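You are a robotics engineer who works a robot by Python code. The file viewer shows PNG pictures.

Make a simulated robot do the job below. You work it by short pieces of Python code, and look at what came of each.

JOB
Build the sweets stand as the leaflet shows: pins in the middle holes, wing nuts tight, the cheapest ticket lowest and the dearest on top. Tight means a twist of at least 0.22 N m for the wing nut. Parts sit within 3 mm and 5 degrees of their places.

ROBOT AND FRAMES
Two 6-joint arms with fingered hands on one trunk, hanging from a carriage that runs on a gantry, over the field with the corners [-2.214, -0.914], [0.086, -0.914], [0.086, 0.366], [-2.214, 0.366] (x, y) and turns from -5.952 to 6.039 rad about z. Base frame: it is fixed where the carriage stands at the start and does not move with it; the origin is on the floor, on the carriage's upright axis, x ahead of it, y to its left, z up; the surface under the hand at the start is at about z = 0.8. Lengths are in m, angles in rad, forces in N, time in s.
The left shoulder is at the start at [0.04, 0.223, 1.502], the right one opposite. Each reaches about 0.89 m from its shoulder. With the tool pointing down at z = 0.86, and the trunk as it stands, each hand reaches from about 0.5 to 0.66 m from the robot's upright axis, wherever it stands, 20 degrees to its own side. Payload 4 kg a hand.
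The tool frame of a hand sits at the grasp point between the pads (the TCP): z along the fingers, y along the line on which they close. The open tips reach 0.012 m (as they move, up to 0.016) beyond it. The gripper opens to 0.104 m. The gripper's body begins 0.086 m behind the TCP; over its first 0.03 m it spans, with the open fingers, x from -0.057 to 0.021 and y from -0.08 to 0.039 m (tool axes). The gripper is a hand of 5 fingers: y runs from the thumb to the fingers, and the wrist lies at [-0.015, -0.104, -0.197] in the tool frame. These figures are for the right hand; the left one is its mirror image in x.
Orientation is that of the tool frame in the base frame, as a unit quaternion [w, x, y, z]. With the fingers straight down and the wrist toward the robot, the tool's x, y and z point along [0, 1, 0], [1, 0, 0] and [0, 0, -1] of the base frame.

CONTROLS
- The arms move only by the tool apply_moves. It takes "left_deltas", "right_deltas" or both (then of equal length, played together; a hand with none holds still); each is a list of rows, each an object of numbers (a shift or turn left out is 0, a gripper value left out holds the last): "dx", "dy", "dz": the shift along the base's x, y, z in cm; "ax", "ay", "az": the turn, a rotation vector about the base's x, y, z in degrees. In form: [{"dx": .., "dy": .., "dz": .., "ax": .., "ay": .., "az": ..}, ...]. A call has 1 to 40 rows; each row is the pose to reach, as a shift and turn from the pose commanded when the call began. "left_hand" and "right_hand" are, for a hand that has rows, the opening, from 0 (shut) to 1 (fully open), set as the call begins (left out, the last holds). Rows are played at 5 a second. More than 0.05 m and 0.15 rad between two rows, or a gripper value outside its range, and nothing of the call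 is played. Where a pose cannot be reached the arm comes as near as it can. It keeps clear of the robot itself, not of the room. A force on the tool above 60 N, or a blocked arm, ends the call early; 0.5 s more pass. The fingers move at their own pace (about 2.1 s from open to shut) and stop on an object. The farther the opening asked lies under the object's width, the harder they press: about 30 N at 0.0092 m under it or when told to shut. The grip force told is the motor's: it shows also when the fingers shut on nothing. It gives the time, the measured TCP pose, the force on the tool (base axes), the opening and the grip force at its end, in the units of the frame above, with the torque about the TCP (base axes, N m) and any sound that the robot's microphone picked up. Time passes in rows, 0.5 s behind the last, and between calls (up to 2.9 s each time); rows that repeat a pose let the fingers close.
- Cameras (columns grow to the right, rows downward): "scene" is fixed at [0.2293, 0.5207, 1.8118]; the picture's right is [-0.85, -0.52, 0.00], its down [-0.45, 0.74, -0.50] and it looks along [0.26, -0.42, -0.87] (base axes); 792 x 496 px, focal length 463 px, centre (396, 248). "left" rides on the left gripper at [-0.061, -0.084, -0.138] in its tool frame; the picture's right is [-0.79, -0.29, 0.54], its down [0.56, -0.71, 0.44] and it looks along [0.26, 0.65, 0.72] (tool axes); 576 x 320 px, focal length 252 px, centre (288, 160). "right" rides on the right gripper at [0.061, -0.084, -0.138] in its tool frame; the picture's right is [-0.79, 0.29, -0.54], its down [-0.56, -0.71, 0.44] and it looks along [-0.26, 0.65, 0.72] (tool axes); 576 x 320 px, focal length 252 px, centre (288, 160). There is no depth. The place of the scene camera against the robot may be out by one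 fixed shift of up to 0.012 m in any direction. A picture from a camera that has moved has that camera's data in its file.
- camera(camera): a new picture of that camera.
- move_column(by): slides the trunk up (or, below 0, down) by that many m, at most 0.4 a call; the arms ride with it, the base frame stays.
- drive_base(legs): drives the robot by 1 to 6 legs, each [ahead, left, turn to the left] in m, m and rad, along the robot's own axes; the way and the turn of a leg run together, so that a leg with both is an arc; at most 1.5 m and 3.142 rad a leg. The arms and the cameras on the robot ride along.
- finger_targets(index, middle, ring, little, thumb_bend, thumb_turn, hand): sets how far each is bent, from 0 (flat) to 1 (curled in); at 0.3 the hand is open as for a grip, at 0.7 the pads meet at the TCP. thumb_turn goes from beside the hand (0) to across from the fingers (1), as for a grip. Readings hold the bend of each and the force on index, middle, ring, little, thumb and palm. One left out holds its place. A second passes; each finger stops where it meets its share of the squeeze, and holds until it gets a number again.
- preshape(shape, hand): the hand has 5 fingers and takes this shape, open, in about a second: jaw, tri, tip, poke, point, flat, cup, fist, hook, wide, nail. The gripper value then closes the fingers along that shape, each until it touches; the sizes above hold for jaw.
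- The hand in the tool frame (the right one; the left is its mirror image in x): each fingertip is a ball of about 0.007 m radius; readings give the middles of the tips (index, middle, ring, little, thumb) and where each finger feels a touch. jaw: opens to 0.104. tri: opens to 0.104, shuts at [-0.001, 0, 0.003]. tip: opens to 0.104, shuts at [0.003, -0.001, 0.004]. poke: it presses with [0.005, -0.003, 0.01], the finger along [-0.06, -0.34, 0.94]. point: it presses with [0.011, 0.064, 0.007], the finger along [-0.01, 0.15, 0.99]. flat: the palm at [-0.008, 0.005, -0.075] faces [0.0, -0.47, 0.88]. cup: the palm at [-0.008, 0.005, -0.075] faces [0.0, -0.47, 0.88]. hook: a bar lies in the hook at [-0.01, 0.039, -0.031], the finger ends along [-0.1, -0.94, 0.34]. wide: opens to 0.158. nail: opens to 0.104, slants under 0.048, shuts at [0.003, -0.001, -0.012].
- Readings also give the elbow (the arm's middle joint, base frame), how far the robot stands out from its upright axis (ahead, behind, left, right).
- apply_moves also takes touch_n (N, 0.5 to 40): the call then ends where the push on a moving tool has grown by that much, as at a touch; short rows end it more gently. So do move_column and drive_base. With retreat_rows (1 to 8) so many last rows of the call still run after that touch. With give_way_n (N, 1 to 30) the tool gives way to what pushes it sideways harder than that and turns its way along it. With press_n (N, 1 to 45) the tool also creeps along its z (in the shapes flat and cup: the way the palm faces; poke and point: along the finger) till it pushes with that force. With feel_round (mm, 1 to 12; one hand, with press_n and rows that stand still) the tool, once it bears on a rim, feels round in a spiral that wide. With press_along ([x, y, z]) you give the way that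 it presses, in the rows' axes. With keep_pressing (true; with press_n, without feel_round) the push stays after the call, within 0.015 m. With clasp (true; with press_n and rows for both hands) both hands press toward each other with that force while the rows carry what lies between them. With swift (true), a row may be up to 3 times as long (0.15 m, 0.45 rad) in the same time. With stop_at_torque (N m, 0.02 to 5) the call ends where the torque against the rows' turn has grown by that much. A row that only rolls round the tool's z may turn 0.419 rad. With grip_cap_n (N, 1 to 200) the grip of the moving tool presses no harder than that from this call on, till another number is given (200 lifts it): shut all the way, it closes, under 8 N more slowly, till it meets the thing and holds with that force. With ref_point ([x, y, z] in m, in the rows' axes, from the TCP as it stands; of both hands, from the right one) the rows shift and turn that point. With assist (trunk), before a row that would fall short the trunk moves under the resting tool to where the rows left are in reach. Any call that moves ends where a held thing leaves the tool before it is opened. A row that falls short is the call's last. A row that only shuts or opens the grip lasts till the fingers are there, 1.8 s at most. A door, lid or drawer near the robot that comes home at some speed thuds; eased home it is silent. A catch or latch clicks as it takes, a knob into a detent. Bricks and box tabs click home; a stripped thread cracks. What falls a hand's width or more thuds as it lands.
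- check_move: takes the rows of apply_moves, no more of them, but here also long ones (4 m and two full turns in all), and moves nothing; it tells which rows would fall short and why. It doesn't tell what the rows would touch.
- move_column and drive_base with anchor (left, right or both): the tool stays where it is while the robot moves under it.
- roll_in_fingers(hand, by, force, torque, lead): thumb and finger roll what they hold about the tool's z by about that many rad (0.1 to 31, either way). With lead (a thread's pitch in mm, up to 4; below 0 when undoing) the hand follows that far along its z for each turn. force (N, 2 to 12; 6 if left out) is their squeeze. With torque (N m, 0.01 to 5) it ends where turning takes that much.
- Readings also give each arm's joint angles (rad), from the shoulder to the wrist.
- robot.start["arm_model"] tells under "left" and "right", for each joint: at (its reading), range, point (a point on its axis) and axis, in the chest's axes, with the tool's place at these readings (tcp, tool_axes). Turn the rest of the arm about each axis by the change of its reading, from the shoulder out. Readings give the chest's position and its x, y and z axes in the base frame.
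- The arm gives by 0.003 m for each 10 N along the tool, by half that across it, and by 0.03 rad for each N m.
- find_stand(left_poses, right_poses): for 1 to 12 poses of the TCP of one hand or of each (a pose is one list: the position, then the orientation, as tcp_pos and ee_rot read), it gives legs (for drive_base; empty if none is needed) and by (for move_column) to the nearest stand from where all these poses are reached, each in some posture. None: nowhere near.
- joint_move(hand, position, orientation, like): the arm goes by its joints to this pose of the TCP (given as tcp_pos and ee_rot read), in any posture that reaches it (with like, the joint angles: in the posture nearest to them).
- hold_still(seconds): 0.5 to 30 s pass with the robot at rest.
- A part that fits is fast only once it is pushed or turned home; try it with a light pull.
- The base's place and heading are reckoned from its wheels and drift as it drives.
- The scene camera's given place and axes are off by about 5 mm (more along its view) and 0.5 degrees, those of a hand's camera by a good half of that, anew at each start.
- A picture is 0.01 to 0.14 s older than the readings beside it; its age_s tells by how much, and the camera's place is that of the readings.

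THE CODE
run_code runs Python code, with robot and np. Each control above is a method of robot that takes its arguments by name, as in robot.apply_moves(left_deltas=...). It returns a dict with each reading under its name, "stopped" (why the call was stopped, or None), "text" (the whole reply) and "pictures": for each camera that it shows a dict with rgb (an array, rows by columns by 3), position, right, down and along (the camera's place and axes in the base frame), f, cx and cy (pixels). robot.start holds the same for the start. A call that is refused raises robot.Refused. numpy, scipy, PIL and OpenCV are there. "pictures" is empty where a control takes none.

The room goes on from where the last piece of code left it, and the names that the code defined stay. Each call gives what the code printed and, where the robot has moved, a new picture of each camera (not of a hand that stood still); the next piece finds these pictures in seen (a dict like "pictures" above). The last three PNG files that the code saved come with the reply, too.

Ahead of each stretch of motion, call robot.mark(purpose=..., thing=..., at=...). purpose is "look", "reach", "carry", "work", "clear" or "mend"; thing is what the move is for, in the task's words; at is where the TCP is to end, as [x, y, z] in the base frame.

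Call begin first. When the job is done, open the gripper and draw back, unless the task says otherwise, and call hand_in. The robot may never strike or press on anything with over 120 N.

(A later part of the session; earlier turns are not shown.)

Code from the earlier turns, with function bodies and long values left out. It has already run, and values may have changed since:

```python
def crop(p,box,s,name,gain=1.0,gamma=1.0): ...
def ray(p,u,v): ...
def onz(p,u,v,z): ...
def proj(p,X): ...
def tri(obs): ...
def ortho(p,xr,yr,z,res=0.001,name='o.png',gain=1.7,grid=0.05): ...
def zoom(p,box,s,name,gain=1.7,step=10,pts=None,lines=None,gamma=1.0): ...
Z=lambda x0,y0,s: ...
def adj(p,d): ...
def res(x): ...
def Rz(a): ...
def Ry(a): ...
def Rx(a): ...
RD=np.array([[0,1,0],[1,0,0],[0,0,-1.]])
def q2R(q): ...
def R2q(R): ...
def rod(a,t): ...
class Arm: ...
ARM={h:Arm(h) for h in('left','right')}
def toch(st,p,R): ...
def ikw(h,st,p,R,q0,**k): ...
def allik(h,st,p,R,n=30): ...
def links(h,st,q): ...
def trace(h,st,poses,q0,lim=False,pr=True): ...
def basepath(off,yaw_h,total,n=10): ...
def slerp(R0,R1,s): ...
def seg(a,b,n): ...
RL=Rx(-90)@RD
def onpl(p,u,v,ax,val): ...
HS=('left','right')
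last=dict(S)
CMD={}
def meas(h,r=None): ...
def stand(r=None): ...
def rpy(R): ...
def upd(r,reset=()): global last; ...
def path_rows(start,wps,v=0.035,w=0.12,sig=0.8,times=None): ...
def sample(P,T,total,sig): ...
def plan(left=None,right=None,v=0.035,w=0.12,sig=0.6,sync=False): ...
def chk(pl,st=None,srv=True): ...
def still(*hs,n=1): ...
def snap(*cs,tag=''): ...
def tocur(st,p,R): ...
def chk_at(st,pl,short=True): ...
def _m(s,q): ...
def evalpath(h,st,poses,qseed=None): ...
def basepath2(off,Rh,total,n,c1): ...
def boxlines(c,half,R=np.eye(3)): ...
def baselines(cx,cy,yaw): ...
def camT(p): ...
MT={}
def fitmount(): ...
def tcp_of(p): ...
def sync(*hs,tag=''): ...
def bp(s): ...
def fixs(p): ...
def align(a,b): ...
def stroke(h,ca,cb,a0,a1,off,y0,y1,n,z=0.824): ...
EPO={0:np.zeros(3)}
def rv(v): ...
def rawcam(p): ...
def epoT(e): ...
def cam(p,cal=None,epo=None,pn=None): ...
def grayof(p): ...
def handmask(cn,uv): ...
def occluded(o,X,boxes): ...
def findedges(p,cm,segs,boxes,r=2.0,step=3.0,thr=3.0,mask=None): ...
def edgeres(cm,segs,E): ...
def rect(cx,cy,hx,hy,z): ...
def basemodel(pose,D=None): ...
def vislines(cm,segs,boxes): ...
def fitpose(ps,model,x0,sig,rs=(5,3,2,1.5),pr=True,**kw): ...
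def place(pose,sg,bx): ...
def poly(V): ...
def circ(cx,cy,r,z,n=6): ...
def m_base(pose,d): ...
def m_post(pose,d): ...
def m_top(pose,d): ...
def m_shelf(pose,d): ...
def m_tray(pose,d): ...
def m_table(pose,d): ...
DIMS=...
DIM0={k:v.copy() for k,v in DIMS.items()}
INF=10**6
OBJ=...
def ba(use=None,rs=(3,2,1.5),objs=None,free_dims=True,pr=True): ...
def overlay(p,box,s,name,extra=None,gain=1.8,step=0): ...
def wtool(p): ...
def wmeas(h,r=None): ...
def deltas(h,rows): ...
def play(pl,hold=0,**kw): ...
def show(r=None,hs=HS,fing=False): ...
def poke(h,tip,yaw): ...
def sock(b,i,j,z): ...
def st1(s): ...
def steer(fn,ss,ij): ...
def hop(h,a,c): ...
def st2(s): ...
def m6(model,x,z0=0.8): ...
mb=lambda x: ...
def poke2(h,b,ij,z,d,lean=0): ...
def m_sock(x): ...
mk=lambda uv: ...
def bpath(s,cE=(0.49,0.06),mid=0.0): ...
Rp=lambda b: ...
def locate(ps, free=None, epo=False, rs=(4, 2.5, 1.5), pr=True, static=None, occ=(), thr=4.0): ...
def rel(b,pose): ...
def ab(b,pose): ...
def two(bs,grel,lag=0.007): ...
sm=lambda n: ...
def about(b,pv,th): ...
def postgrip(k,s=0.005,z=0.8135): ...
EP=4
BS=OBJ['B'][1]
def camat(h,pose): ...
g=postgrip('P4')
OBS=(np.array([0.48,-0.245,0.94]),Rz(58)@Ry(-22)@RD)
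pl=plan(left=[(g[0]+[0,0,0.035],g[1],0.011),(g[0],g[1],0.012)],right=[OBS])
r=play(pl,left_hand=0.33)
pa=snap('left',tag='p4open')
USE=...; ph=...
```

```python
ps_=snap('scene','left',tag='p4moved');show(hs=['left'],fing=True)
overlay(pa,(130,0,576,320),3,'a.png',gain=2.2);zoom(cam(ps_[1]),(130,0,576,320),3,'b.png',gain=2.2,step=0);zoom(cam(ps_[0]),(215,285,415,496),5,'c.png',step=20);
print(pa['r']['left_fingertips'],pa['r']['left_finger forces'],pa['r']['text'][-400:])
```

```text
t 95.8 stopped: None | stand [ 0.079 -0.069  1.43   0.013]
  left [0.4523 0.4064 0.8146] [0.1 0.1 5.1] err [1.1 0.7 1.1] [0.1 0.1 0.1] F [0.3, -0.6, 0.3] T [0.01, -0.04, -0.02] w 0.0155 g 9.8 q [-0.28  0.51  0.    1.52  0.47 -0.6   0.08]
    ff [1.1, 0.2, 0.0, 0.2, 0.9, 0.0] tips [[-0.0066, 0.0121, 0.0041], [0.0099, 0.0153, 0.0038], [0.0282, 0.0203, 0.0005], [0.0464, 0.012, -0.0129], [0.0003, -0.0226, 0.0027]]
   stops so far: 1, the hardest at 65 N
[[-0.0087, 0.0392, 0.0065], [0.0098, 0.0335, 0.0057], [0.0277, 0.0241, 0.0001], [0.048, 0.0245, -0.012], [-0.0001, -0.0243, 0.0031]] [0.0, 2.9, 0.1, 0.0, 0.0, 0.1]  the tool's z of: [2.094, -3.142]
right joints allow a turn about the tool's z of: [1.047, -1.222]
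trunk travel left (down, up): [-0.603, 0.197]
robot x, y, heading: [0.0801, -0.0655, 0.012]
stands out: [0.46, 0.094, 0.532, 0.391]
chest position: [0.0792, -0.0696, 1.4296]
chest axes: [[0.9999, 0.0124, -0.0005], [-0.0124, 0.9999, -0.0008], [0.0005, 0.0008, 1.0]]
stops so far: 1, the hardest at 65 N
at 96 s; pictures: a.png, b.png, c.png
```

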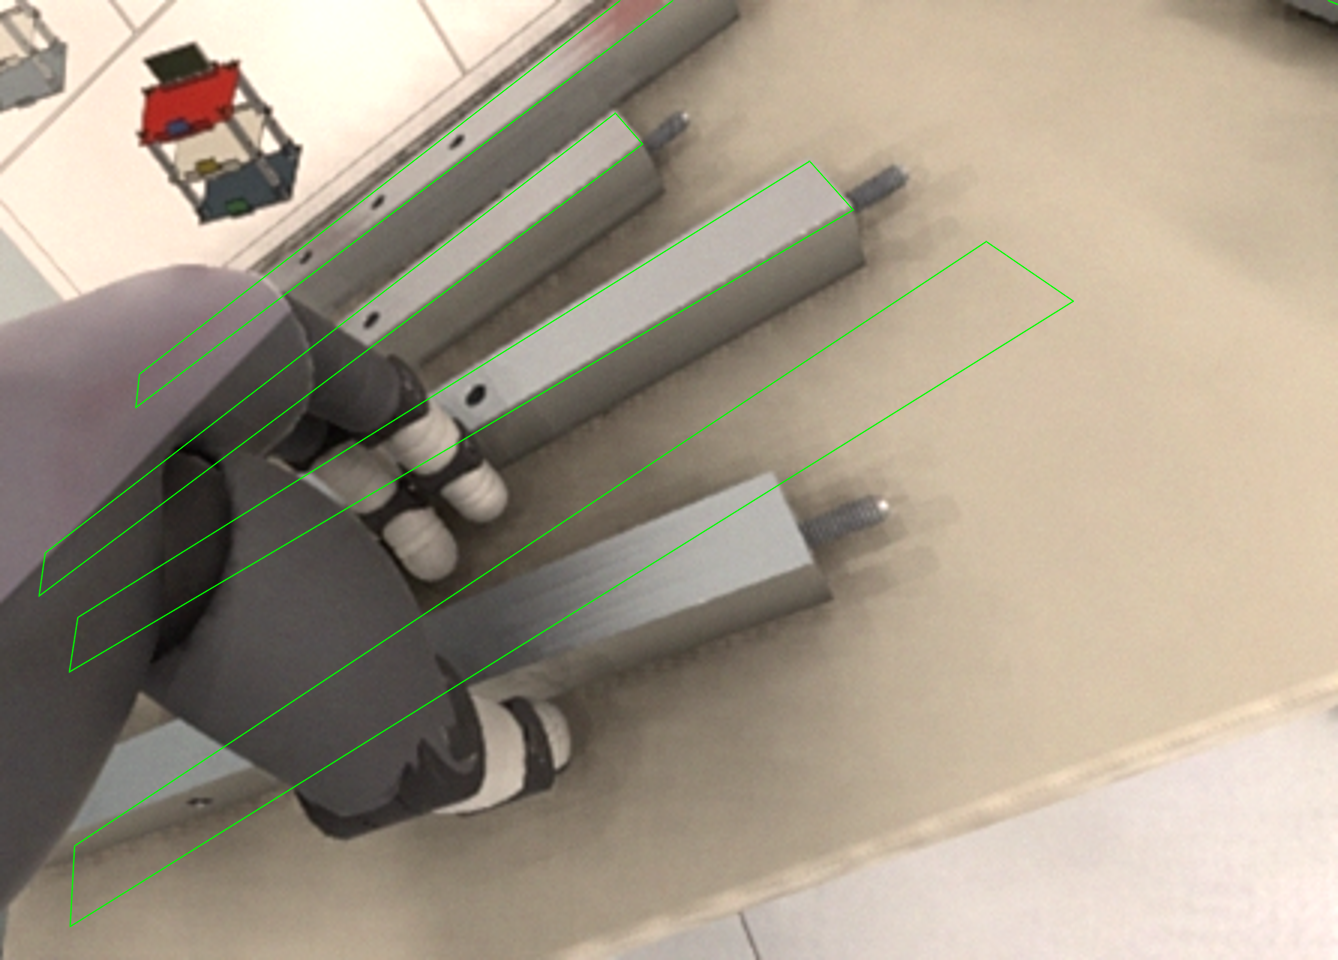

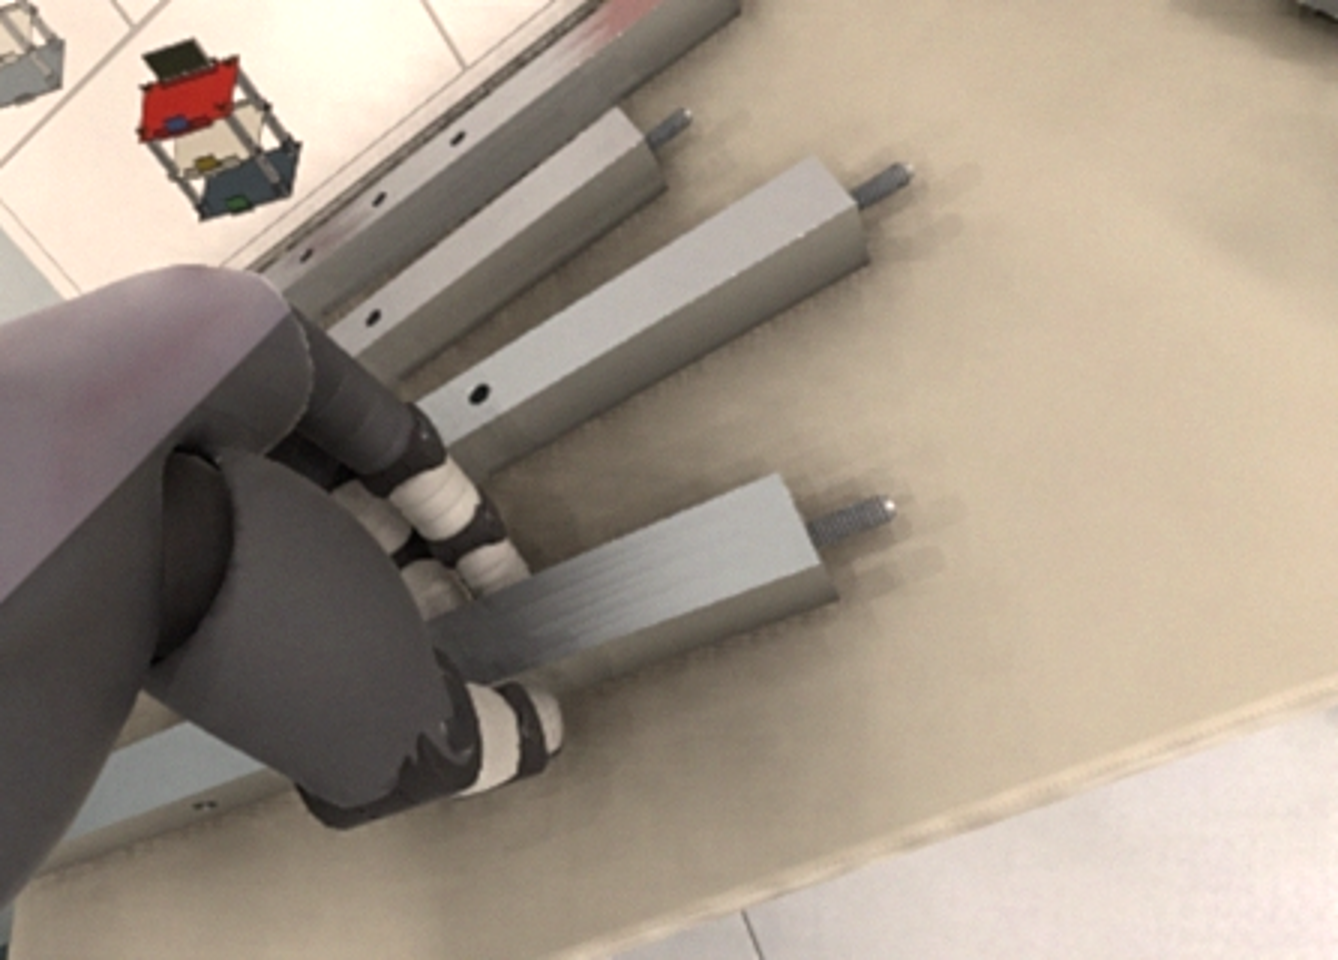

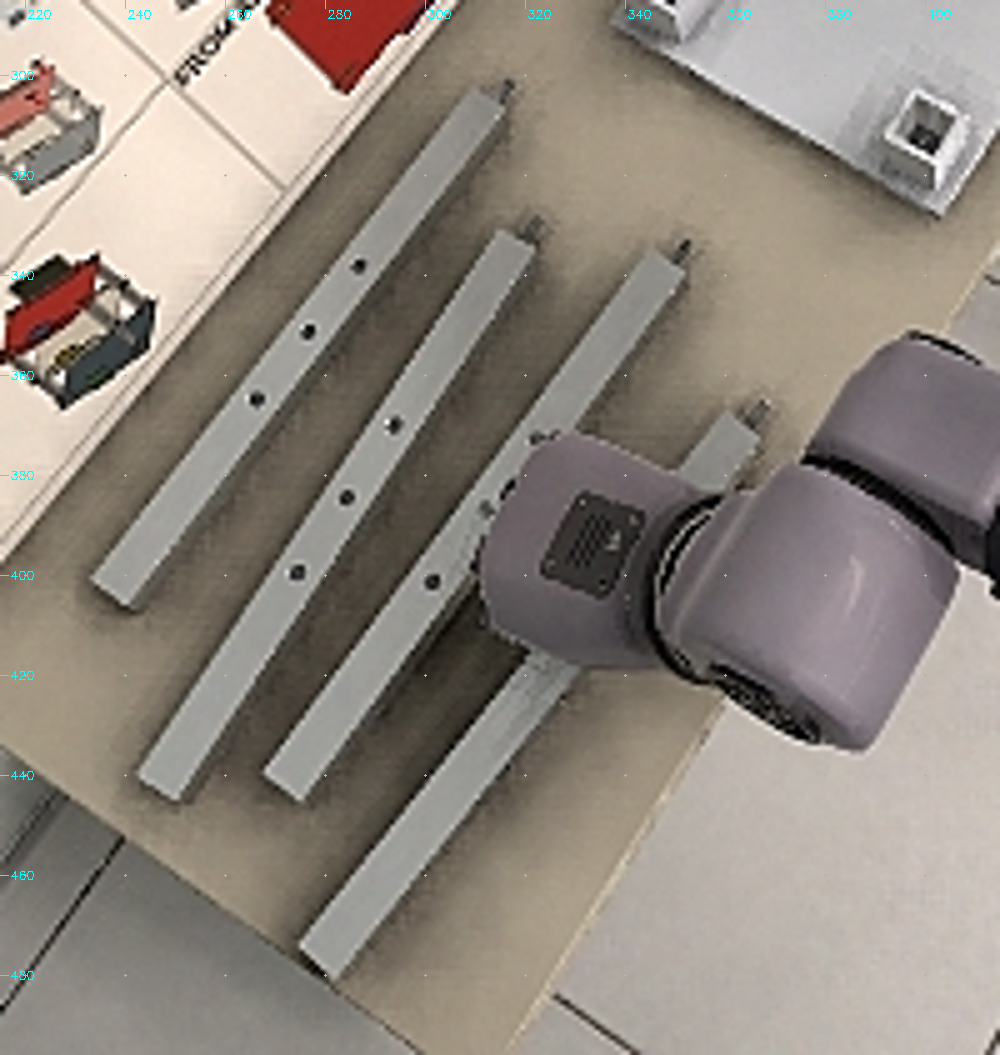

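```python
zs=Z(215,285,5);cm=cam(ps_[0]);a=onz(cm,*zs(317,960),0.821);b_=onz(cm,*zs(742,425),0.821);print(a,b_,np.linalg.norm(a-b_))
x0=np.r_[(a+b_)[:2]/2,np.degrees(np.arctan2(-(a-b_)[0],(a-b_)[1]))]
OBJ['P4'][3]=pa['i']-1
X=locate(ps_,{'P':(lambda x:m_post(x,DIMS['post']),x0,[.004,.004,2])});OBJ['P4b']=['post',X['P'],ps_[0]['i'],INF]
RF=Rz(90)@RL
for ij in((1,1),(-1,1),(1,-1)):
    for y0 in (-0.069,-0.12):
        st=stand();st[1]=y0
        B=(sock(BS,*ij,1.02),RF);rows=seg(([0.46,0.46,0.9],RD),([0.48,0.33,1.03],slerp(RD,RF,0.7)),4)+seg(([0.48,0.33,1.03],slerp(RD,RF,0.7)),B,3)+[(sock(BS,*ij,0.955),RF)]
        m,qs=evalpath('left',st,rows,last['left_joint angles']);print(ij,y0,'%.2f'%m,np.round(qs[-2],2),np.round(qs[-1],2),chk_at(st,{'left':rows})[:120])
```

```text
[0.4678 0.5944 0.821 ] [0.44   0.3382 0.821 ] 0.25768822623117543
P [ 0.4534  0.4661 -6.2237] +- [0.0002 0.0002 0.1328]
epo [ 0.0028  0.0006 -0.0008] s/P:25(0.05) l/P:15(0.17) l/P1:15(0.12) l/P2:13(0.08) l/P3:15(0.08)
(1, 1) -0.069 -9.00 [-0.18 -0.12  0.    1.4  -2.12 -0.73  3.69] [-0.11 -0.08  0.    1.12 -2.25 -0.85  3.93] left hand would fall short: row 2, 3, 4, 5, 6, 7, 8 (row 2: the arm can't take that pose from this posture; short by 0.0
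(1, 1) -0.12 -9.00 [-0.19  0.    0.    1.41 -2.   -0.71  3.69] [-0.11  0.02  0.    1.13 -2.17 -0.81  3.95] left hand would fall short: row 2, 3, 4, 5, 6, 7, 8 (row 2: the arm can't take that pose from this posture; short by 0.0
(-1, 1) -0.069 -9.00 [-0.57 -0.11  0.    1.67 -2.25 -0.76  3.87] [-0.48 -0.08  0.    1.4  -2.33 -0.88  4.04] left hand would fall short: row 2, 3, 4, 5, 6, 7, 8 (row 2: the arm can't take that pose from this posture; short by 0.0
(-1, 1) -0.12 -9.00 [-0.57  0.03  0.    1.67 -2.09 -0.77  3.85] [-0.48  0.04  0.    1.41 -2.22 -0.86  4.05] left hand would fall short: row 2, 3, 4, 5, 6, 7, 8 (row 2: the arm can't take that pose from this posture; short by 0.0
(1, -1) -0.069 -9.00 [-0.06 -0.57  0.    0.96 -2.59 -1.1   3.78] [ 0.15 -0.47  0.    0.48 -2.5  -1.34  3.95] left hand would fall short: row 2, 3, 4, 5, 6, 7, 8 (row 2: the arm can't take that pose from this posture; short by 0.0
(1, -1) -0.12 -9.00 [-0.13 -0.51  0.    1.13 -2.54 -0.98  3.77] [ 0.03 -0.42  0.    0.75 -2.5  -1.17  3.92] left hand would fall short: row 2, 3, 4, 5, 6, 7, 8 (row 2: the arm can't take that pose from this posture; short by 0.0
at 96 s; pictures: scene
```

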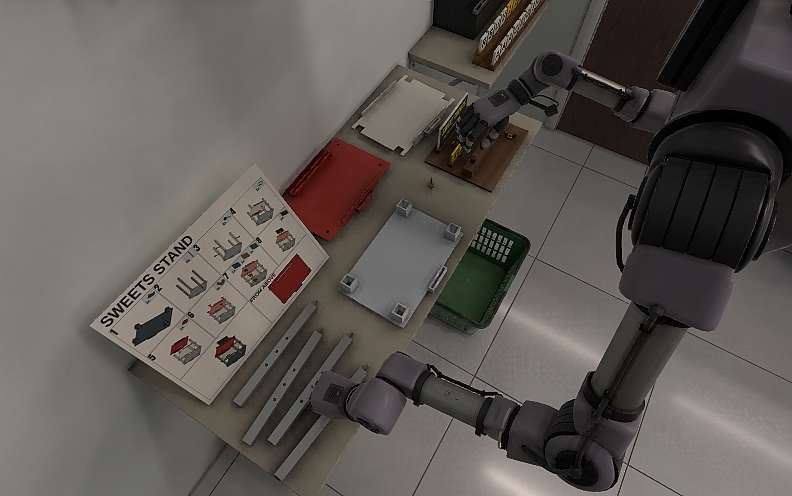

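```python
st=stand()
for ij in((1,1),(-1,1)):
    for z in (1.03,0.955):
        for q in allik('left',st,sock(BS,*ij,z),RF):print(ij,z,np.round(q,2),'%.2f'%ARM['left'].margin(q),{k:np.round(v,2).tolist() for k,v in links('left',st,q).items() if k in('el','w1','w2')})
for yaw in (0,20,40,50,60,70,90):
    print(yaw,[np.round(q,2).tolist() for q in allik('left',st,[0.52,0.30,1.03],Rz(yaw)@RL,20)])
```

```text
(1, 1) 1.03 [-0.23 -0.25  0.    1.84  1.37  0.57 -0.05] -0.05 {'el': [0.07, 0.07, 1.1], 'w1': [0.38, 0.09, 1.08], 'w2': [0.38, 0.08, 1.02]}
(1, 1) 1.03 [-0.19 -0.12  0.    1.43 -2.1  -0.72 -2.63] 0.08 {'el': [0.08, 0.11, 1.09], 'w1': [0.36, 0.11, 0.96], 'w2': [0.38, 0.08, 1.02]}
(1, 1) 0.955 [-0.14 -0.23  0.    1.49  1.06  0.68  0.35] -0.03 {'el': [0.1, 0.07, 1.09], 'w1': [0.39, 0.07, 1.0], 'w2': [0.38, 0.08, 0.94]}
(1, 1) 0.955 [-0.11 -0.08  0.    1.12 -2.25 -0.85 -2.35] 0.12 {'el': [0.11, 0.13, 1.09], 'w1': [0.36, 0.12, 0.9], 'w2': [0.38, 0.08, 0.94]}
(-1, 1) 1.03 [-0.61 -0.4   0.    2.05  0.9   0.48  0.38] -0.20 {'el': [-0.04, 0.02, 1.15], 'w1': [0.26, 0.07, 1.07], 'w2': [0.24, 0.08, 1.01]}
(-1, 1) 1.03 [-0.59 -0.12  0.    1.71 -2.23 -0.74 -2.45] 0.08 {'el': [-0.05, 0.11, 1.13], 'w1': [0.22, 0.12, 0.97], 'w2': [0.24, 0.08, 1.02]}
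(-1, 1) 0.955 [-0.51 -0.31  0.    1.72  0.79  0.68  0.6 ] -0.11 {'el': [-0.01, 0.05, 1.13], 'w1': [0.26, 0.06, 0.99], 'w2': [0.24, 0.08, 0.94]}
(-1, 1) 0.955 [-0.48 -0.08  0.    1.4  -2.33 -0.88 -2.24] 0.12 {'el': [-0.02, 0.13, 1.11], 'w1': [0.21, 0.12, 0.9], 'w2': [0.24, 0.08, 0.94]}
0 [[0.12, 0.57, 0.0, 0.75, -0.81, 1.45, 2.58], [0.08, 0.75, 0.0, 1.08, 2.43, -1.29, -0.29]]
20 [[-0.19, 0.56, 0.0, 1.18, -0.5, 0.94, 2.49], [-0.21, 0.82, 0.0, 1.37, 2.78, -0.8, -0.49]]
40 [[-0.37, 0.47, 0.0, 1.52, -0.11, 0.49, 2.1]]
50 [[-0.43, 0.4, 0.0, 1.72, 0.37, 0.29, 1.58], [-0.41, 0.71, 0.0, 1.54, -2.63, -0.45, -1.38]]
60 [[-0.47, 0.47, 0.0, 1.93, 1.49, 0.31, 0.52], [-0.43, 0.59, 0.0, 1.55, -2.32, -0.46, -1.77]]
70 [[-0.46, 0.41, 0.0, 1.97, 1.73, 0.45, 0.22], [-0.43, 0.45, 0.0, 1.57, -2.08, -0.51, -2.12]]
90 [[-0.39, 0.16, 0.0, 1.98, 1.73, 0.7, -0.02], [-0.36, 0.18, 0.0, 1.56, -1.85, -0.72, -2.56]]
at 96 s; pictures: none, as the robot has not moved
```

```python
robot.mark(purpose='mend',thing='first post: it rolled and shifted, grip it anew at its middle',at=[0.4515,0.449,0.813])
play(still('left'),left_hand=0.36);show(hs=['left'],fing=True)
ps_=snap('scene','left',tag='p4open2')
OBJ['P4b'][3]=0
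X=locate(ps_,{'P':(lambda x:m_post(x,DIMS['post']),OBJ['P4b'][1],[.004,.004,2])},rs=(6,4,2.5,1.5));OBJ['P4b'][1]=X['P']
overlay(ps_[1],(130,0,576,320),2.5,'a.png',gain=2.2,extra=[m_post(X['P'],DIMS['post'])]);
```

```text
t 97.5 stopped: None | stand [ 0.079 -0.069  1.43   0.013]
  left [0.452  0.4064 0.8143] [0.1 0.1 5.1] err [0.8 0.7 0.8] [0.1 0.1 0.1] F [0.2, 0.6, 0.3] T [0.0, 0.01, 0.01] w 0.0372 g 0.2 q [-0.28  0.51  0.    1.52  0.47 -0.6   0.08]
    ff [0.0, 0.0, 0.0, 0.1, 0.0, 0.1] tips [[-0.0072, 0.0271, 0.0041], [0.0102, 0.0261, 0.0043], [0.0277, 0.0262, -0.0002], [0.0493, 0.0269, -0.0114], [-0.0008, -0.027, 0.0027]]
   stops so far: 1, the hardest at 65 N
P [ 0.4535  0.4663 -5.9979] +- [0.0002 0.0002 0.1321]
epo [ 0.0028  0.0006 -0.0008] s/P:24(0.04) l/P:15(0.19) l/P1:15(0.11) l/P2:13(0.07) l/P3:16(0.09)
at 97 s; pictures: scene, left, a.png
```

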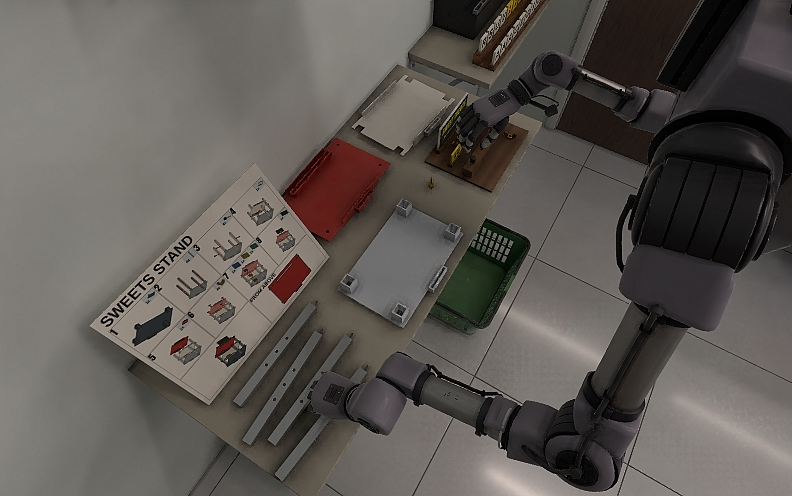

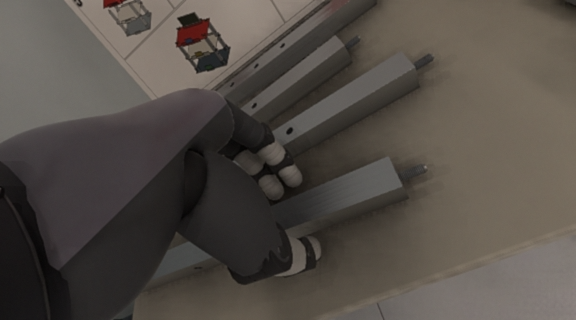

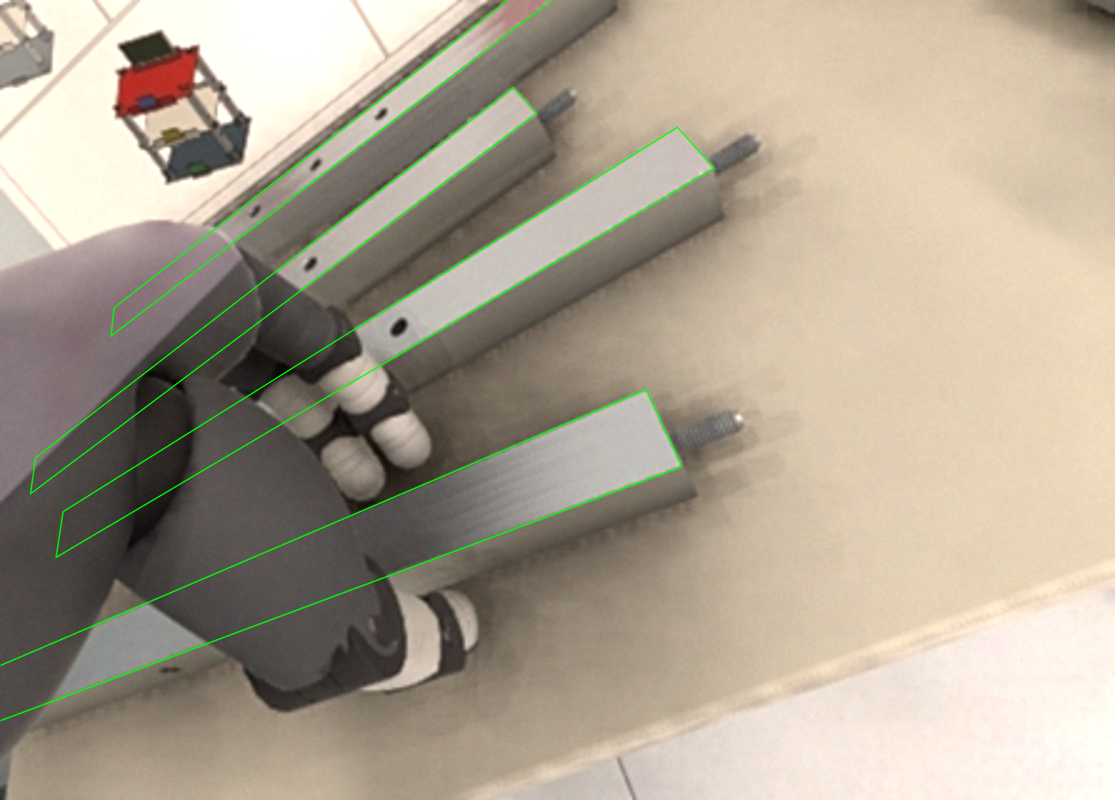

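```python
g=postgrip('P4b',s=0.017,z=0.8128)
pl=plan(left=[g],v=0.012,w=0.05);r=play(pl,hold=1,touch_n=8);show(hs=['left'],fing=True)
if not r['stopped']:
    play(still('left'),left_hand=0.0,hold=2);show(hs=['left'],fing=True)
    ps_=snap('scene','left',tag='p4grip2')
    X=locate(ps_,{'P':(lambda x:m_post(x,DIMS['post']),OBJ['P4b'][1],[.004,.004,2])},rs=(6,4,2.5,1.5))
```

```text
t 99.9 stopped: None | stand [ 0.079 -0.069  1.43   0.013]
  left [0.4523 0.4486 0.8129] [ 0.3 -0.1 -5.8] err [ 0.6 -0.8  0.1] [ 0.3 -0.2  0.2] F [0.7, -1.2, 1.6] T [-0.04, -0.04, -0.04] w 0.0376 g 0.0 q [-0.22  0.64  0.    1.39  0.92 -0.59 -0.39]
    ff [1.6, 0.0, 0.1, 0.0, 0.0, 0.0] tips [[-0.0072, 0.0271, 0.0041], [0.0102, 0.0261, 0.0043], [0.0277, 0.0262, -0.0002], [0.0493, 0.0269, -0.0114], [-0.0008, -0.027, 0.0027]]
   stops so far: 1, the hardest at 65 N
t 101.0 stopped: None | stand [ 0.079 -0.069  1.43   0.013]
  left [0.4524 0.4489 0.8133] [ 0.3 -0.1 -5.8] err [ 0.7 -0.5  0.5] [ 0.3 -0.2  0.2] F [0.3, 0.0, 2.9] T [0.01, 0.02, 0.0] w 0.0151 g 20.4 q [-0.22  0.64  0.    1.4   0.92 -0.59 -0.39]
    ff [3.0, 0.0, 0.8, 0.1, 2.8, 0.1] tips [[-0.0076, 0.0136, 0.0051], [0.0102, 0.0148, 0.0044], [0.0266, 0.0127, 0.0012], [0.0462, 0.0141, -0.0113], [-0.0008, -0.0194, 0.002]]
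   stops so far: 1, the hardest at 65 N
P [ 0.4507  0.4669 -6.7135] +- [0.0002 0.0003 0.1315]
epo [ 0.0028  0.0006 -0.0008] s/P:26(0.04) l/P:17(0.11) l/P1:13(0.11) l/P2:15(0.12) l/P3:14(0.10)
at 101 s; pictures: scene, left
```

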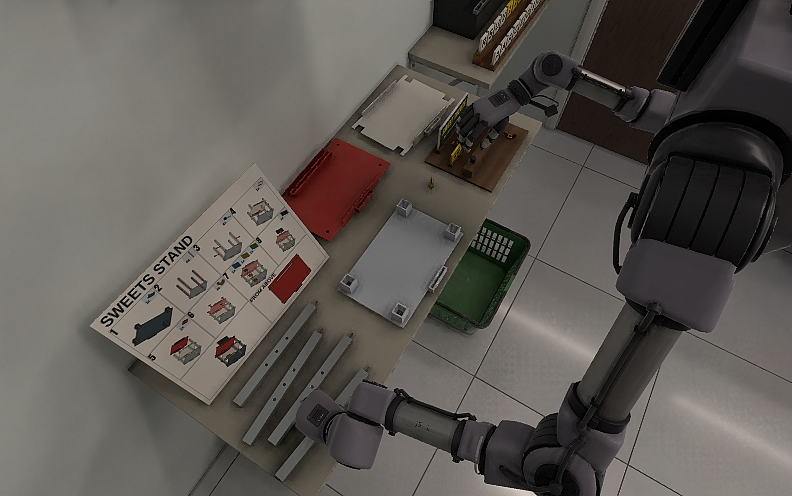

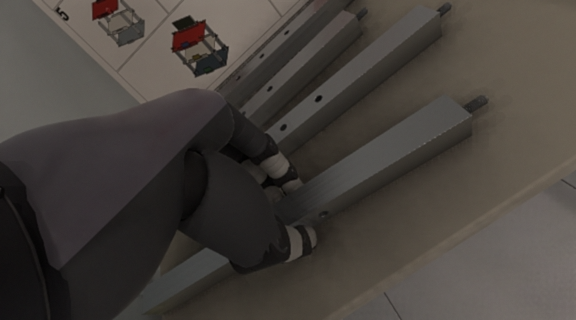

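```python
p,R=CMD['left']
play({'left':[(p+[0,0,0.001],R)]*3});show(hs=['left'],fing=True)
if last['left_grip_force']>25 and last['left_finger forces'][4]>10:
    robot.mark(purpose='carry',thing='first post to the far left socket',at=[float(x) for x in sock(BS,1,1,0.955)])
    pl=plan(left=[(p+[0,0,0.04],R,0.02),([0.47,0.42,1.03],Rx(-25)@RD)]);chk(pl,srv=False)
    play(pl,hold=1);show(hs=['left'],fing=True)
    ps_=snap('scene','left','right',tag='p4up')
```

```text
t 102.0 stopped: None | stand [ 0.079 -0.069  1.43   0.013]
  left [0.4516 0.4475 0.8123] [ 0.3 -0.1 -5.8] err [-0.1 -1.9 -1.5] [ 0.3 -0.2  0.2] F [-0.4, -0.3, -1.1] T [0.0, -0.01, -0.03] w 0.0121 g 30.6 q [-0.22  0.64  0.    1.4   0.91 -0.59 -0.38]
    ff [15.6, 7.9, 4.7, 0.8, 28.6, 0.1] tips [[-0.0065, 0.0127, 0.0042], [0.0098, 0.013, 0.0029], [0.0272, 0.0119, 0.0007], [0.0445, 0.0087, -0.012], [-0.0004, -0.016, 0.0026]]
   stops so far: 1, the hardest at 65 N
left 10 rows; err 0.000 min margin -0.28 min|q6| 0.19 max dq 0.83 end [-0.79  1.81  0.    1.63  3.15 -0.3  -1.06]
t 104.2 stopped: None | stand [ 0.079 -0.069  1.43   0.013]
  left [0.4658 0.421  1.002 ] [-21.   -0.2  -1.2] err [ -4.2   1.  -28. ] [ 4.  -0.2 -1.2] F [-0.3, -1.0, -2.4] T [-0.03, -0.01, -0.01] w 0.012 g 30.3 q [-0.75  1.6   0.    1.83  2.   -0.15 -0.16]
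    ff [15.9, 7.8, 4.5, 0.6, 28.4, 0.0] tips [[-0.0065, 0.0127, 0.0042], [0.0098, 0.013, 0.0029], [0.0272, 0.0119, 0.0007], [0.0451, 0.0073, -0.012], [-0.0004, -0.016, 0.0026]]
   left hand out of reach, approached as far as the arm can: row 8 (row 8: the arm can't take that pose from this posture; short by 0.007 m and 0.017 rad) | stops so far: 1, the hardest at 65 N
at 104 s; pictures: scene, left
```

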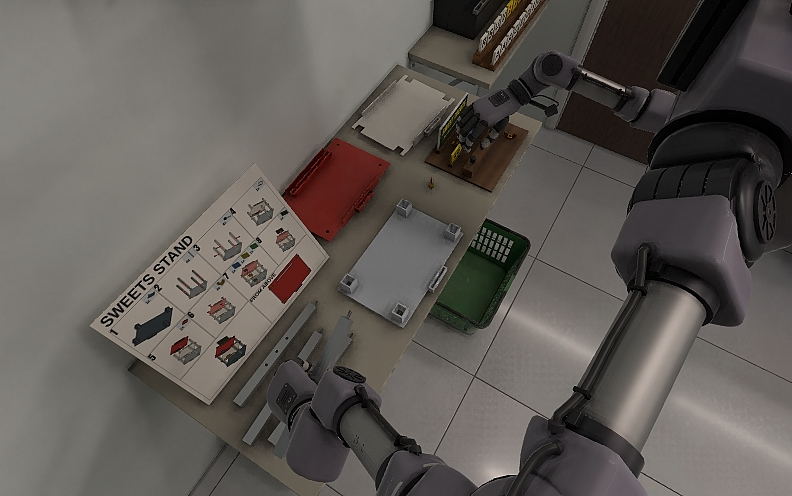

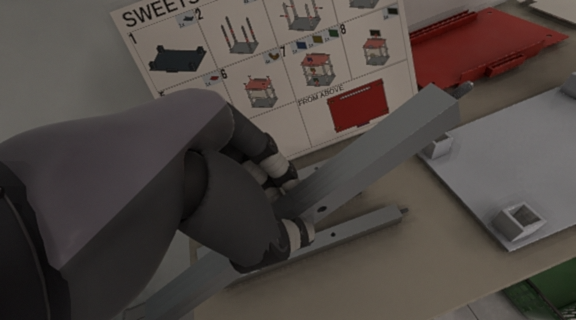

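```python
def safe(pl,mmin=-0.03,srv=True,st=None):
    ok=True
    for h,rows in pl.items():
        qs=np.array(trace(h,st or stand(),rows,last[h+'_joint angles'],pr=False));a=ARM[h]
        err=max(np.linalg.norm(links(h,st or stand(),q)['tcp']-r[0]) for q,r in zip(qs,rows));m=min(a.margin(q) for q in qs);dq=np.abs(np.diff(np.vstack([last[h+'_joint angles'],qs]),axis=0)).max()
        print(' ',h,len(rows),'rows m %.2f |q6| %.2f dq %.2f'%(m,np.abs(qs[:,5]).min(),dq),'end',np.round(qs[-1],2))
        ok&=bool(err<0.003 and m>mmin and dq<0.4)
    if srv and max(len(r) for r in pl.values())<=40:
        t=robot.check_move(**{h+'_deltas':deltas(h,r) for h,r in pl.items()})['text']
        if 'short' in t:print(t[:400]);ok=False
    if not ok:raise RuntimeError('path not safe')
    return pl
def postfull(c,R,zs=(-.13,.13)):
    V=[np.array([i*.01,j*.01]) for i,j in((1,1),(1,-1),(-1,-1),(-1,1))];P=lambda v,z:c+R@np.r_[v,z]
    sg=[(P(v,zs[0]),P(v,0)) for v in V]+[(P(v,0),P(v,zs[1])) for v in V]+[(P(V[i],z),P(V[(i+1)%4],z)) for i in range(4) for z in zs]
    return sg,[(c,[.01,.01,.13],R)]
# post frame in the tool: its z (to the stud) is the tool's -x
RPT=np.array([[0,0,-1],[1,0,0],[0,-1,0.]]);print(np.linalg.det(RPT))
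def held(pose,x):
    p,R=pose;return p+R@x[:3],R@rv(np.radians(x[3:6]))@RPT
HP=np.array([0.0175,-0.0018,0.002,0,0,0.])
CMD['left']=wmeas('left')
X=locate(ps_[1:2],{});tp=wtool(ps_[1])
X=locate(ps_,{'P':(lambda x:postfull(*held(tp,x)),HP,[.002,.002,.002,3,3,3])},rs=(6,4,2.5,1.5));HP=X['P']
overlay(ps_[1],(100,40,520,320),3,'a.png',extra=[postfull(*held(tp,HP))],gain=2)
st=stand();st[1]-=0.04
RFb=Rz(BS[2])@RF;tgt=(sock(BS,1,1,1.025),RFb)
qa=np.array(last['left_joint angles']);qb,e=ikw('left',st,*tgt,[-0.23,-0.2,0,1.84,1.37,0.57,-0.05]);print(qb,e)
for s in np.linspace(0,1,9):
    L=links('left',st,qa+(qb-qa)*s);c,R=held((L['tcp'],L['R']),HP);print('%.2f'%s,L['tcp'],'foot',c-R[:,2]*.13,'stud',c+R[:,2]*.15,'w1',L['w1'])
```

```text
1.0
epo [ 0.0028  0.0006 -0.0008] l/P1:3(0.02) l/P3:16(0.33) l/T:32(0.09) l/SH:13(0.07) l/B:94(0.13)
P [ 0.0176 -0.0017  0.0024  0.6962 -1.8467 -3.0589] +- [0.0003 0.0003 0.0006 0.5307 0.4266 0.2026]
epo [ 0.0028  0.0006 -0.0008] s/P:45(0.17) l/P:39(0.12) l/P1:3(0.06) l/P3:16(0.36) l/T:32(0.09) l/SH:13(0.09) l/B:94(0.13) r/P1:18(0.05) r/P2:15(0.05) r/P3:20(0.17) r/T:9(0.47) r/TR:13(0.21) r/B:150(0.22)
[-0.2292 -0.099   0.      1.8439  1.5378  0.5948 -0.0765] 2.9886457044471346e-05
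0.00 [0.4616 0.3815 1.0011] foot [0.456  0.5169 0.9423] stud [0.4653 0.2589 1.0505] w1 [0.3651 0.4124 1.2072]
0.12 [0.4727 0.3718 0.9919] foot [0.4572 0.498  0.9166] stud [0.4859 0.2569 1.0561] w1 [0.3397 0.4066 1.1758]
0.25 [0.4856 0.3575 0.9852] foot [0.4637 0.471  0.8933] stud [0.5054 0.2535 1.0646] w1 [0.3213 0.388  1.1425]
0.38 [0.5001 0.3388 0.9816] foot [0.4753 0.4366 0.8737] stud [0.5233 0.2487 1.0757] w1 [0.3113 0.3573 1.1105]
0.50 [0.5158 0.316  0.9816] foot [0.4916 0.3954 0.8594] stud [0.5391 0.2422 1.0889] w1 [0.3101 0.3162 1.083 ]
0.62 [0.532  0.2892 0.9854] foot [0.5118 0.3482 0.8514] stud [0.5524 0.2339 1.1038] w1 [0.3176 0.2664 1.0631]
0.75 [0.5484 0.2586 0.9936] foot [0.535  0.2956 0.8512] stud [0.5632 0.2232 1.1202] w1 [0.3326 0.2102 1.0534]
0.88 [0.5644 0.2244 1.0066] foot [0.5601 0.2386 0.8596] stud [0.5714 0.2097 1.1379] w1 [0.3535 0.1501 1.056 ]
1.00 [0.5792 0.1868 1.025 ] foot [0.5856 0.178  0.8777] stud [0.5769 0.1931 1.1571] w1 [0.3779 0.0889 1.0724]
at 104 s; pictures: a.png
```

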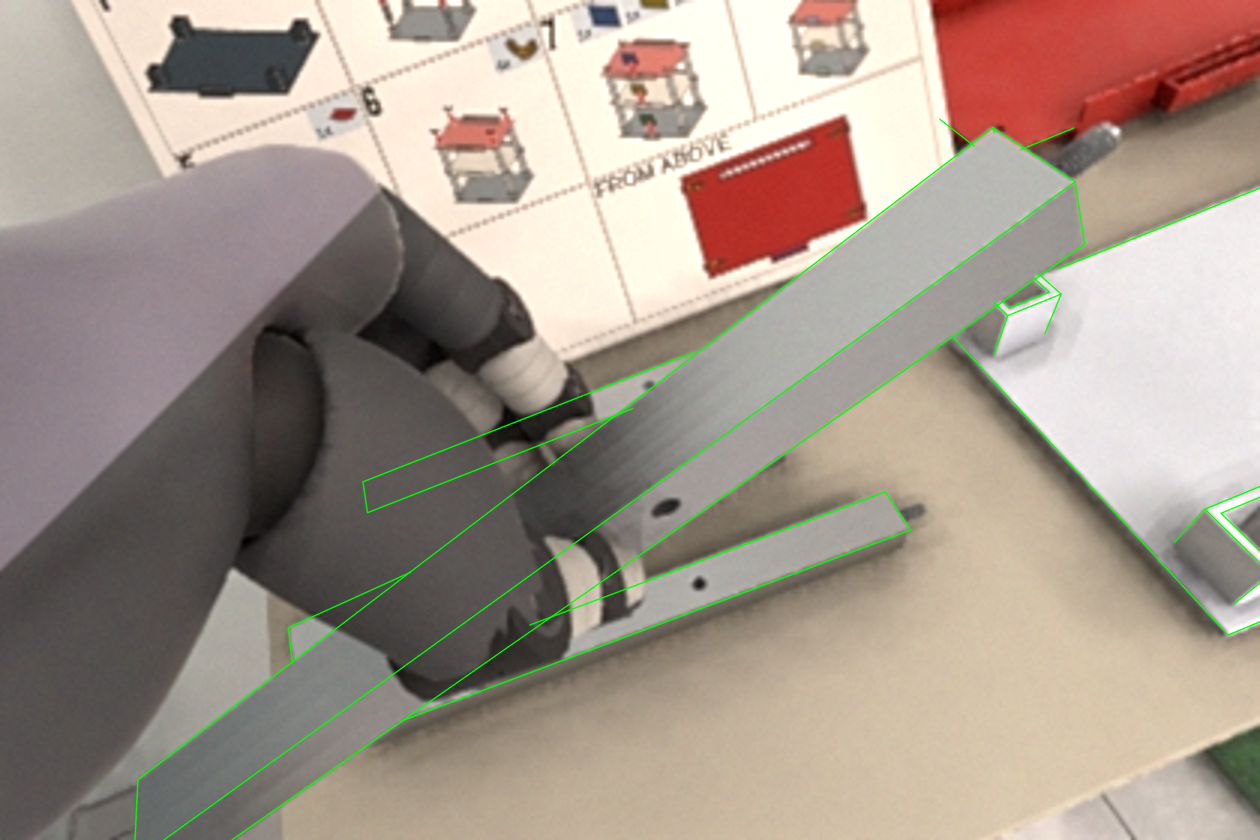

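```python
def tool_for(foot,Rpost,x):
    R=Rpost@(rv(np.radians(x[3:6]))@RPT).T;c=np.array(foot)+Rpost[:,2]*0.13;return (c-R@x[:3],R)
def toreported(pose):
    Re,t=epoT(EPO[EP]);return Re.T@(pose[0]-t),Re.T@pose[1]
RPOST=RFb@RPT;print(RPOST)
upd(robot.drive_base(legs=[[0,-0.04,0]],anchor='right'));EP=5;EPO[5]=EPO[4].copy();show()
tgt=tool_for(sock(BS,1,1,0.888),RPOST,HP);qb,e=ikw('left',stand(),*tgt,qb);print(qb)
p,R=toreported(tgt)
upd(robot.joint_move(hand='left',position=[float(v) for v in p],orientation=R2q(R),like=[float(v) for v in qb]));CMD['left']=tgt;show(fing=True)
ps_=snap('scene','left','right',tag='p4above')
locate(ps_,epo=True);tp=wtool(ps_[1])
X=locate(ps_,{'P':(lambda x:postfull(*held(tp,x)),HP,[.002,.002,.002,3,3,3])},rs=(6,4,2.5,1.5));HP=X['P']
c,R=held(tp,HP);print('foot',c-R[:,2]*.13,'axis',R[:,2],'socket',sock(BS,1,1,.843))
overlay(ps_[1],(100,0,576,320),2.5,'a.png',extra=[postfull(c,R)],gain=2);overlay(ps_[2],(100,0,340,200),5,'b.png',extra=[postfull(c,R)],gain=2);overlay(ps_[0],(260,200,460,340),6,'c.png',extra=[postfull(c,R)],gain=2);
```

```text
[[ 0.0131 -0.9999  0.    ]
 [ 0.9999  0.0131 -0.    ]
 [ 0.      0.      1.    ]]
t 105.9 stopped: None | stand [ 0.078 -0.108  1.431  0.013]
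  left [0.4653 0.3832 1.0026] [-21.1  -0.1  -1.2] err [ -0.5 -37.8   0.6] [-0.1  0.1 -0. ] F [-0.6, -0.6, -1.7] T [-0.02, 0.0, -0.02] w 0.0114 g 29.6 q [-0.74  1.6   0.    1.83  2.01 -0.15 -0.17]
  right [ 0.4792 -0.247   0.9398] [ -0.1 -22.   58.3] err [-0.8 -2.  -0.2] [-0.1 -0.1  0.2] F [0.3, 0.3, 0.7] T [-0.02, 0.02, 0.0] w 0.0474 g 0.0 q [-0.22  0.13  0.    2.02  0.98 -1.19 -1.02]
   stops so far: 1, the hardest at 65 N
[-0.2378 -0.1058  0.      1.8829  1.5618  0.6027 -0.1806]
Traceback (most recent call last):
  File "code57", line 10, in <module>
    upd(robot.joint_move(hand='left',position=[float(v) for v in p],orientation=R2q(R),like=[float(v) for v in qb]));CMD['left']=tgt;show(fing=True)
        ~~~~~~~~~~~~~~~~^^^^^^^^^^^^^^^^^^^^^^^^^^^^^^^^^^^^^^^^^^^^^^^^^^^^^^^^^^^^^^^^^^^^^^^^^^^^^^^^^^^^^^^^^^^
Refused: it found no way there; nothing moved
at 106 s; pictures: scene, left
```

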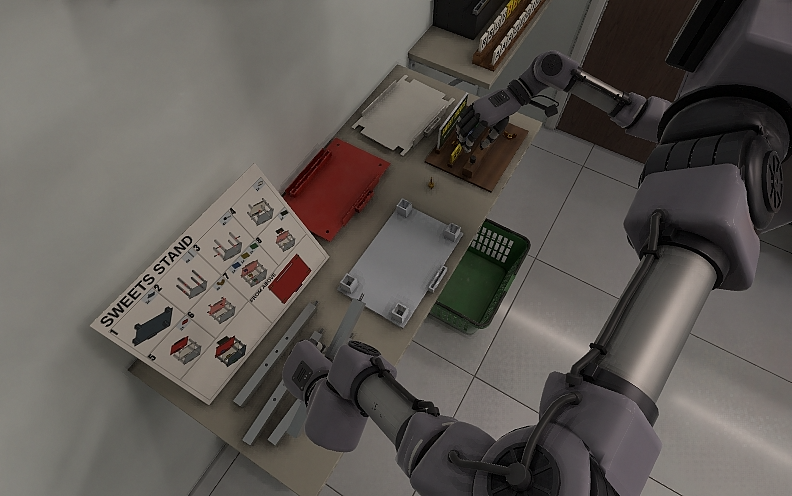

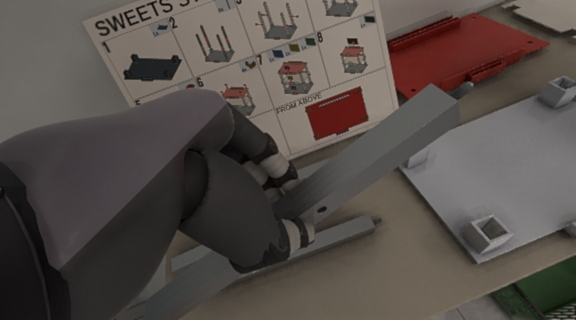

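```python
ps_=snap('scene','left','right',tag='p4up2');locate(ps_,epo=True,occ=postfull(*held(wtool(ps_[1]),HP))[1]);CMD['left']=wtool(ps_[1]);CMD['right']=wtool(ps_[2])
qa=np.array(last['left_joint angles']);st=stand()
def jrows(h,qs,ns):
    o=[]
    for (a,b),n in zip(zip(qs[:-1],qs[1:]),ns):
        for s in np.linspace(0,1,n+1)[1:]:
            L=links(h,st,a+(b-a)*s);o.append((L['tcp'],L['R']))
    return o
L0=links('left',st,qa);print(L0['tcp']-CMD['left'][0])
rows=jrows('left',[qa,qb],[24])
print(robot.check_move(left_deltas=deltas('left',rows))['text'])
print(robot.check_move(left_deltas=deltas('left',[tgt]))['text'])
p,R=toreported(tgt);print(robot.find_stand(left_poses=[[float(v) for v in p]+R2q(R)])['text'][:300])
```

```text
epo [ 0.0031  0.0008 -0.0021] l/P3:12(0.45) l/T:30(0.12) l/SH:23(0.20) l/B:108(0.16) r/P1:15(0.06) r/P2:15(0.07) r/P3:20(0.25) r/T:9(0.47) r/TR:12(0.24) r/B:146(0.20)
[-0.0044 -0.0001  0.0004]
left hand would fall short: row 6, 7, 8, 9, 10, 11, 12, 13, 14, 15, 16, 17, 18, 19, 20, 21 (row 6: joint 4 at its end (1 is at the shoulder); short by 0.008 m and 0.105 rad; another posture of the arm reaches the last pose; with assist the robot looks for a place from which the rows are in reach)
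left fingertips at the last pose, as now bent (base frame): [[0.579, 0.2, 1.043], [0.578, 0.2, 1.026], [0.574, 0.201, 1.009], [0.561, 0.197, 0.991], [0.577, 0.171, 1.035]]
left hand would fall short: row 1 (row 1: joint 1 at its end (1 is at the shoulder); short by 0.174 m and 1.431 rad; another posture of the arm reaches the last pose; with assist the robot looks for a place from which the rows are in reach)
left fingertips at the last pose, as now bent (base frame): [[0.579, 0.2, 1.043], [0.578, 0.2, 1.026], [0.574, 0.201, 1.009], [0.561, 0.197, 0.991], [0.577, 0.171, 1.035]]
legs: []
by: 0.0
at 106 s; pictures: scene
```

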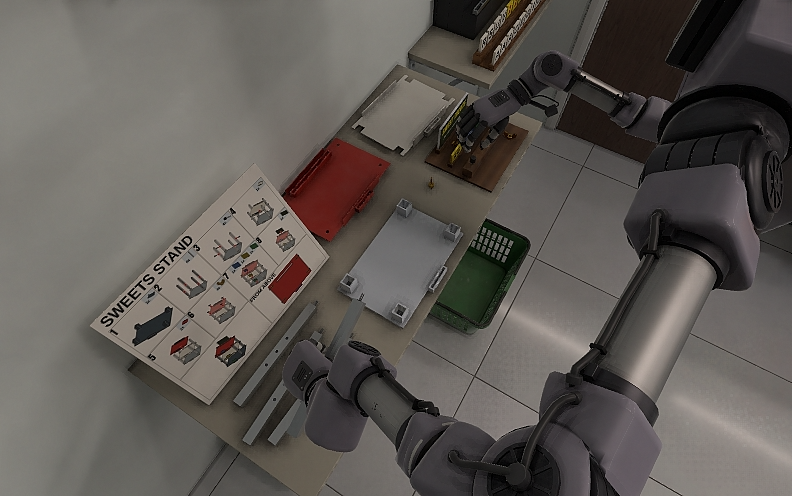

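```python
done=False
for fz,dy_,dx_ in ((0.93,0.02,-0.01),(0.96,0.04,-0.02),(0.99,0.07,-0.03)):
    tgt=tool_for(sock(BS,1,1,fz)+[dx_,dy_,0],RPOST,HP);qb,e=ikw('left',stand(),*tgt,qb)
    zs=[(lambda cR:(cR[0]-cR[1][:,2]*.13)[2])(held(r,HP)) for r in jrows('left',[qa,qb],[10])];print(fz,np.round(qb,2),e,min(zs))
    p,R=toreported(tgt)
    try:
        upd(robot.joint_move(hand='left',position=[float(v) for v in p],orientation=R2q(R),like=[float(v) for v in qb]));CMD['left']=tgt;show(fing=True);done=True;break
    except robot.Refused as ex:print('refused',ex)
```

```text
0.93 [-0.28  0.    0.    2.05  1.82  0.66 -0.38] 1.484739409500307e-06 0.8903599643372793
refused it found no way there; nothing moved
0.96 [-0.31  0.12  0.    2.16  1.99  0.74 -0.46] 4.112261500244594e-07 0.9086450314133335
refused it found no way there; nothing moved
0.99 [-0.33  0.32  0.    2.25  2.15  0.88 -0.47] 4.18683784970808e-07 0.9260932414784869
refused it found no way there; nothing moved
at 106 s; pictures: scene
```

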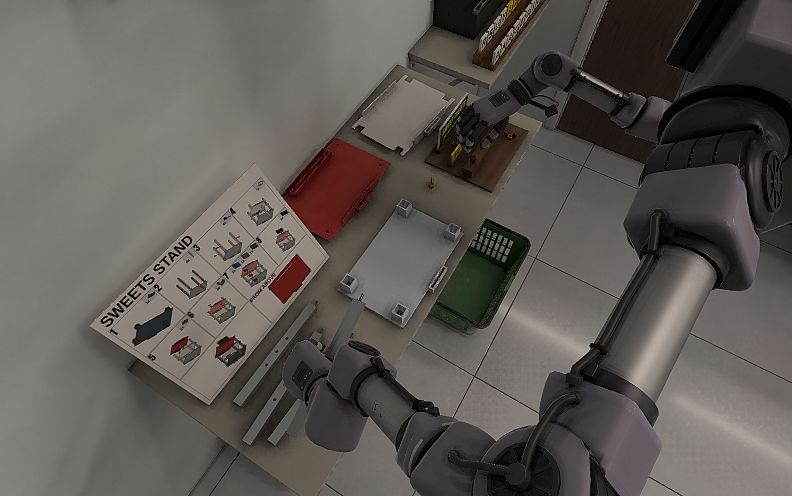

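```python
tgt=tool_for(sock(BS,1,1,0.92)+[-0.01,0.02,0],RPOST,HP);qb,e=ikw('left',stand(),*tgt,qb)
for s in (0.7,0.55,0.42):
    qi=qa+(qb-qa)*s;L=links('left',stand(),qi);ti=(L['tcp'],L['R']);p,R=toreported(ti);print(s,np.round(qi,2),p,rpy(R))
    try:
        upd(robot.joint_move(hand='left',position=[float(v) for v in p],orientation=R2q(R),like=[float(v) for v in qi]));CMD['left']=ti;show(fing=True);break
    except robot.Refused as ex:print('refused',ex)
```

```text
0.7 [-0.42  0.48  0.    1.96  1.85  0.41 -0.28] [0.5378 0.2595 1.0269] [-73.6 -20.4  63.8]
refused it found no way there; nothing moved
0.55 [-0.49  0.72  0.    1.93  1.88  0.29 -0.26] [0.5199 0.2855 1.0103] [-61.6 -23.5  47.8]
refused it found no way there; nothing moved
0.42 [-0.55  0.93  0.    1.91  1.91  0.18 -0.24] [0.5029 0.3088 1.    ] [-50.3 -22.4  33.7]
t 108.1 stopped: None | stand [ 0.078 -0.107  1.431  0.013]
  left [0.5064 0.3094 1.0015] [-50.4 -22.6  33.5] err [-0.2 -0.2  1.5] [ 0.  -0.2 -0.1] F [-0.1, 0.3, -1.8] T [0.02, -0.04, -0.03] w 0.0113 g 29.9 q [-0.57  0.93  0.    1.92  1.88  0.2  -0.21]
    ff [15.6, 7.7, 4.8, 0.4, 28.7, 0.0] tips [[-0.0065, 0.0127, 0.0042], [0.0098, 0.0124, 0.0041], [0.0275, 0.0123, 0.0], [0.0446, 0.0069, -0.0122], [0.0003, -0.0158, 0.0022]]
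  right [ 0.4794 -0.2465  0.9398] [ -0.1 -22.   58.2] err [ 0.6 -1.8 -0.5] [ 0.1 -0.1  0. ] F [0.0, 0.3, -0.5] T [0.0, 0.0, 0.02] w 0.0474 g 0.1 q [-0.22  0.13  0.    2.02  0.98 -1.19 -1.02]
    ff [0.1, 0.0, 0.0, 0.0, 0.1, 0.0] tips [[0.008, 0.0315, 0.0035], [-0.0101, 0.0293, 0.0032], [-0.0293, 0.0299, 0.0011], [-0.0489, 0.0313, -0.0118], [-0.001, -0.032, 0.0027]]
   stops so far: 1, the hardest at 65 N
at 108 s; pictures: scene, left
```

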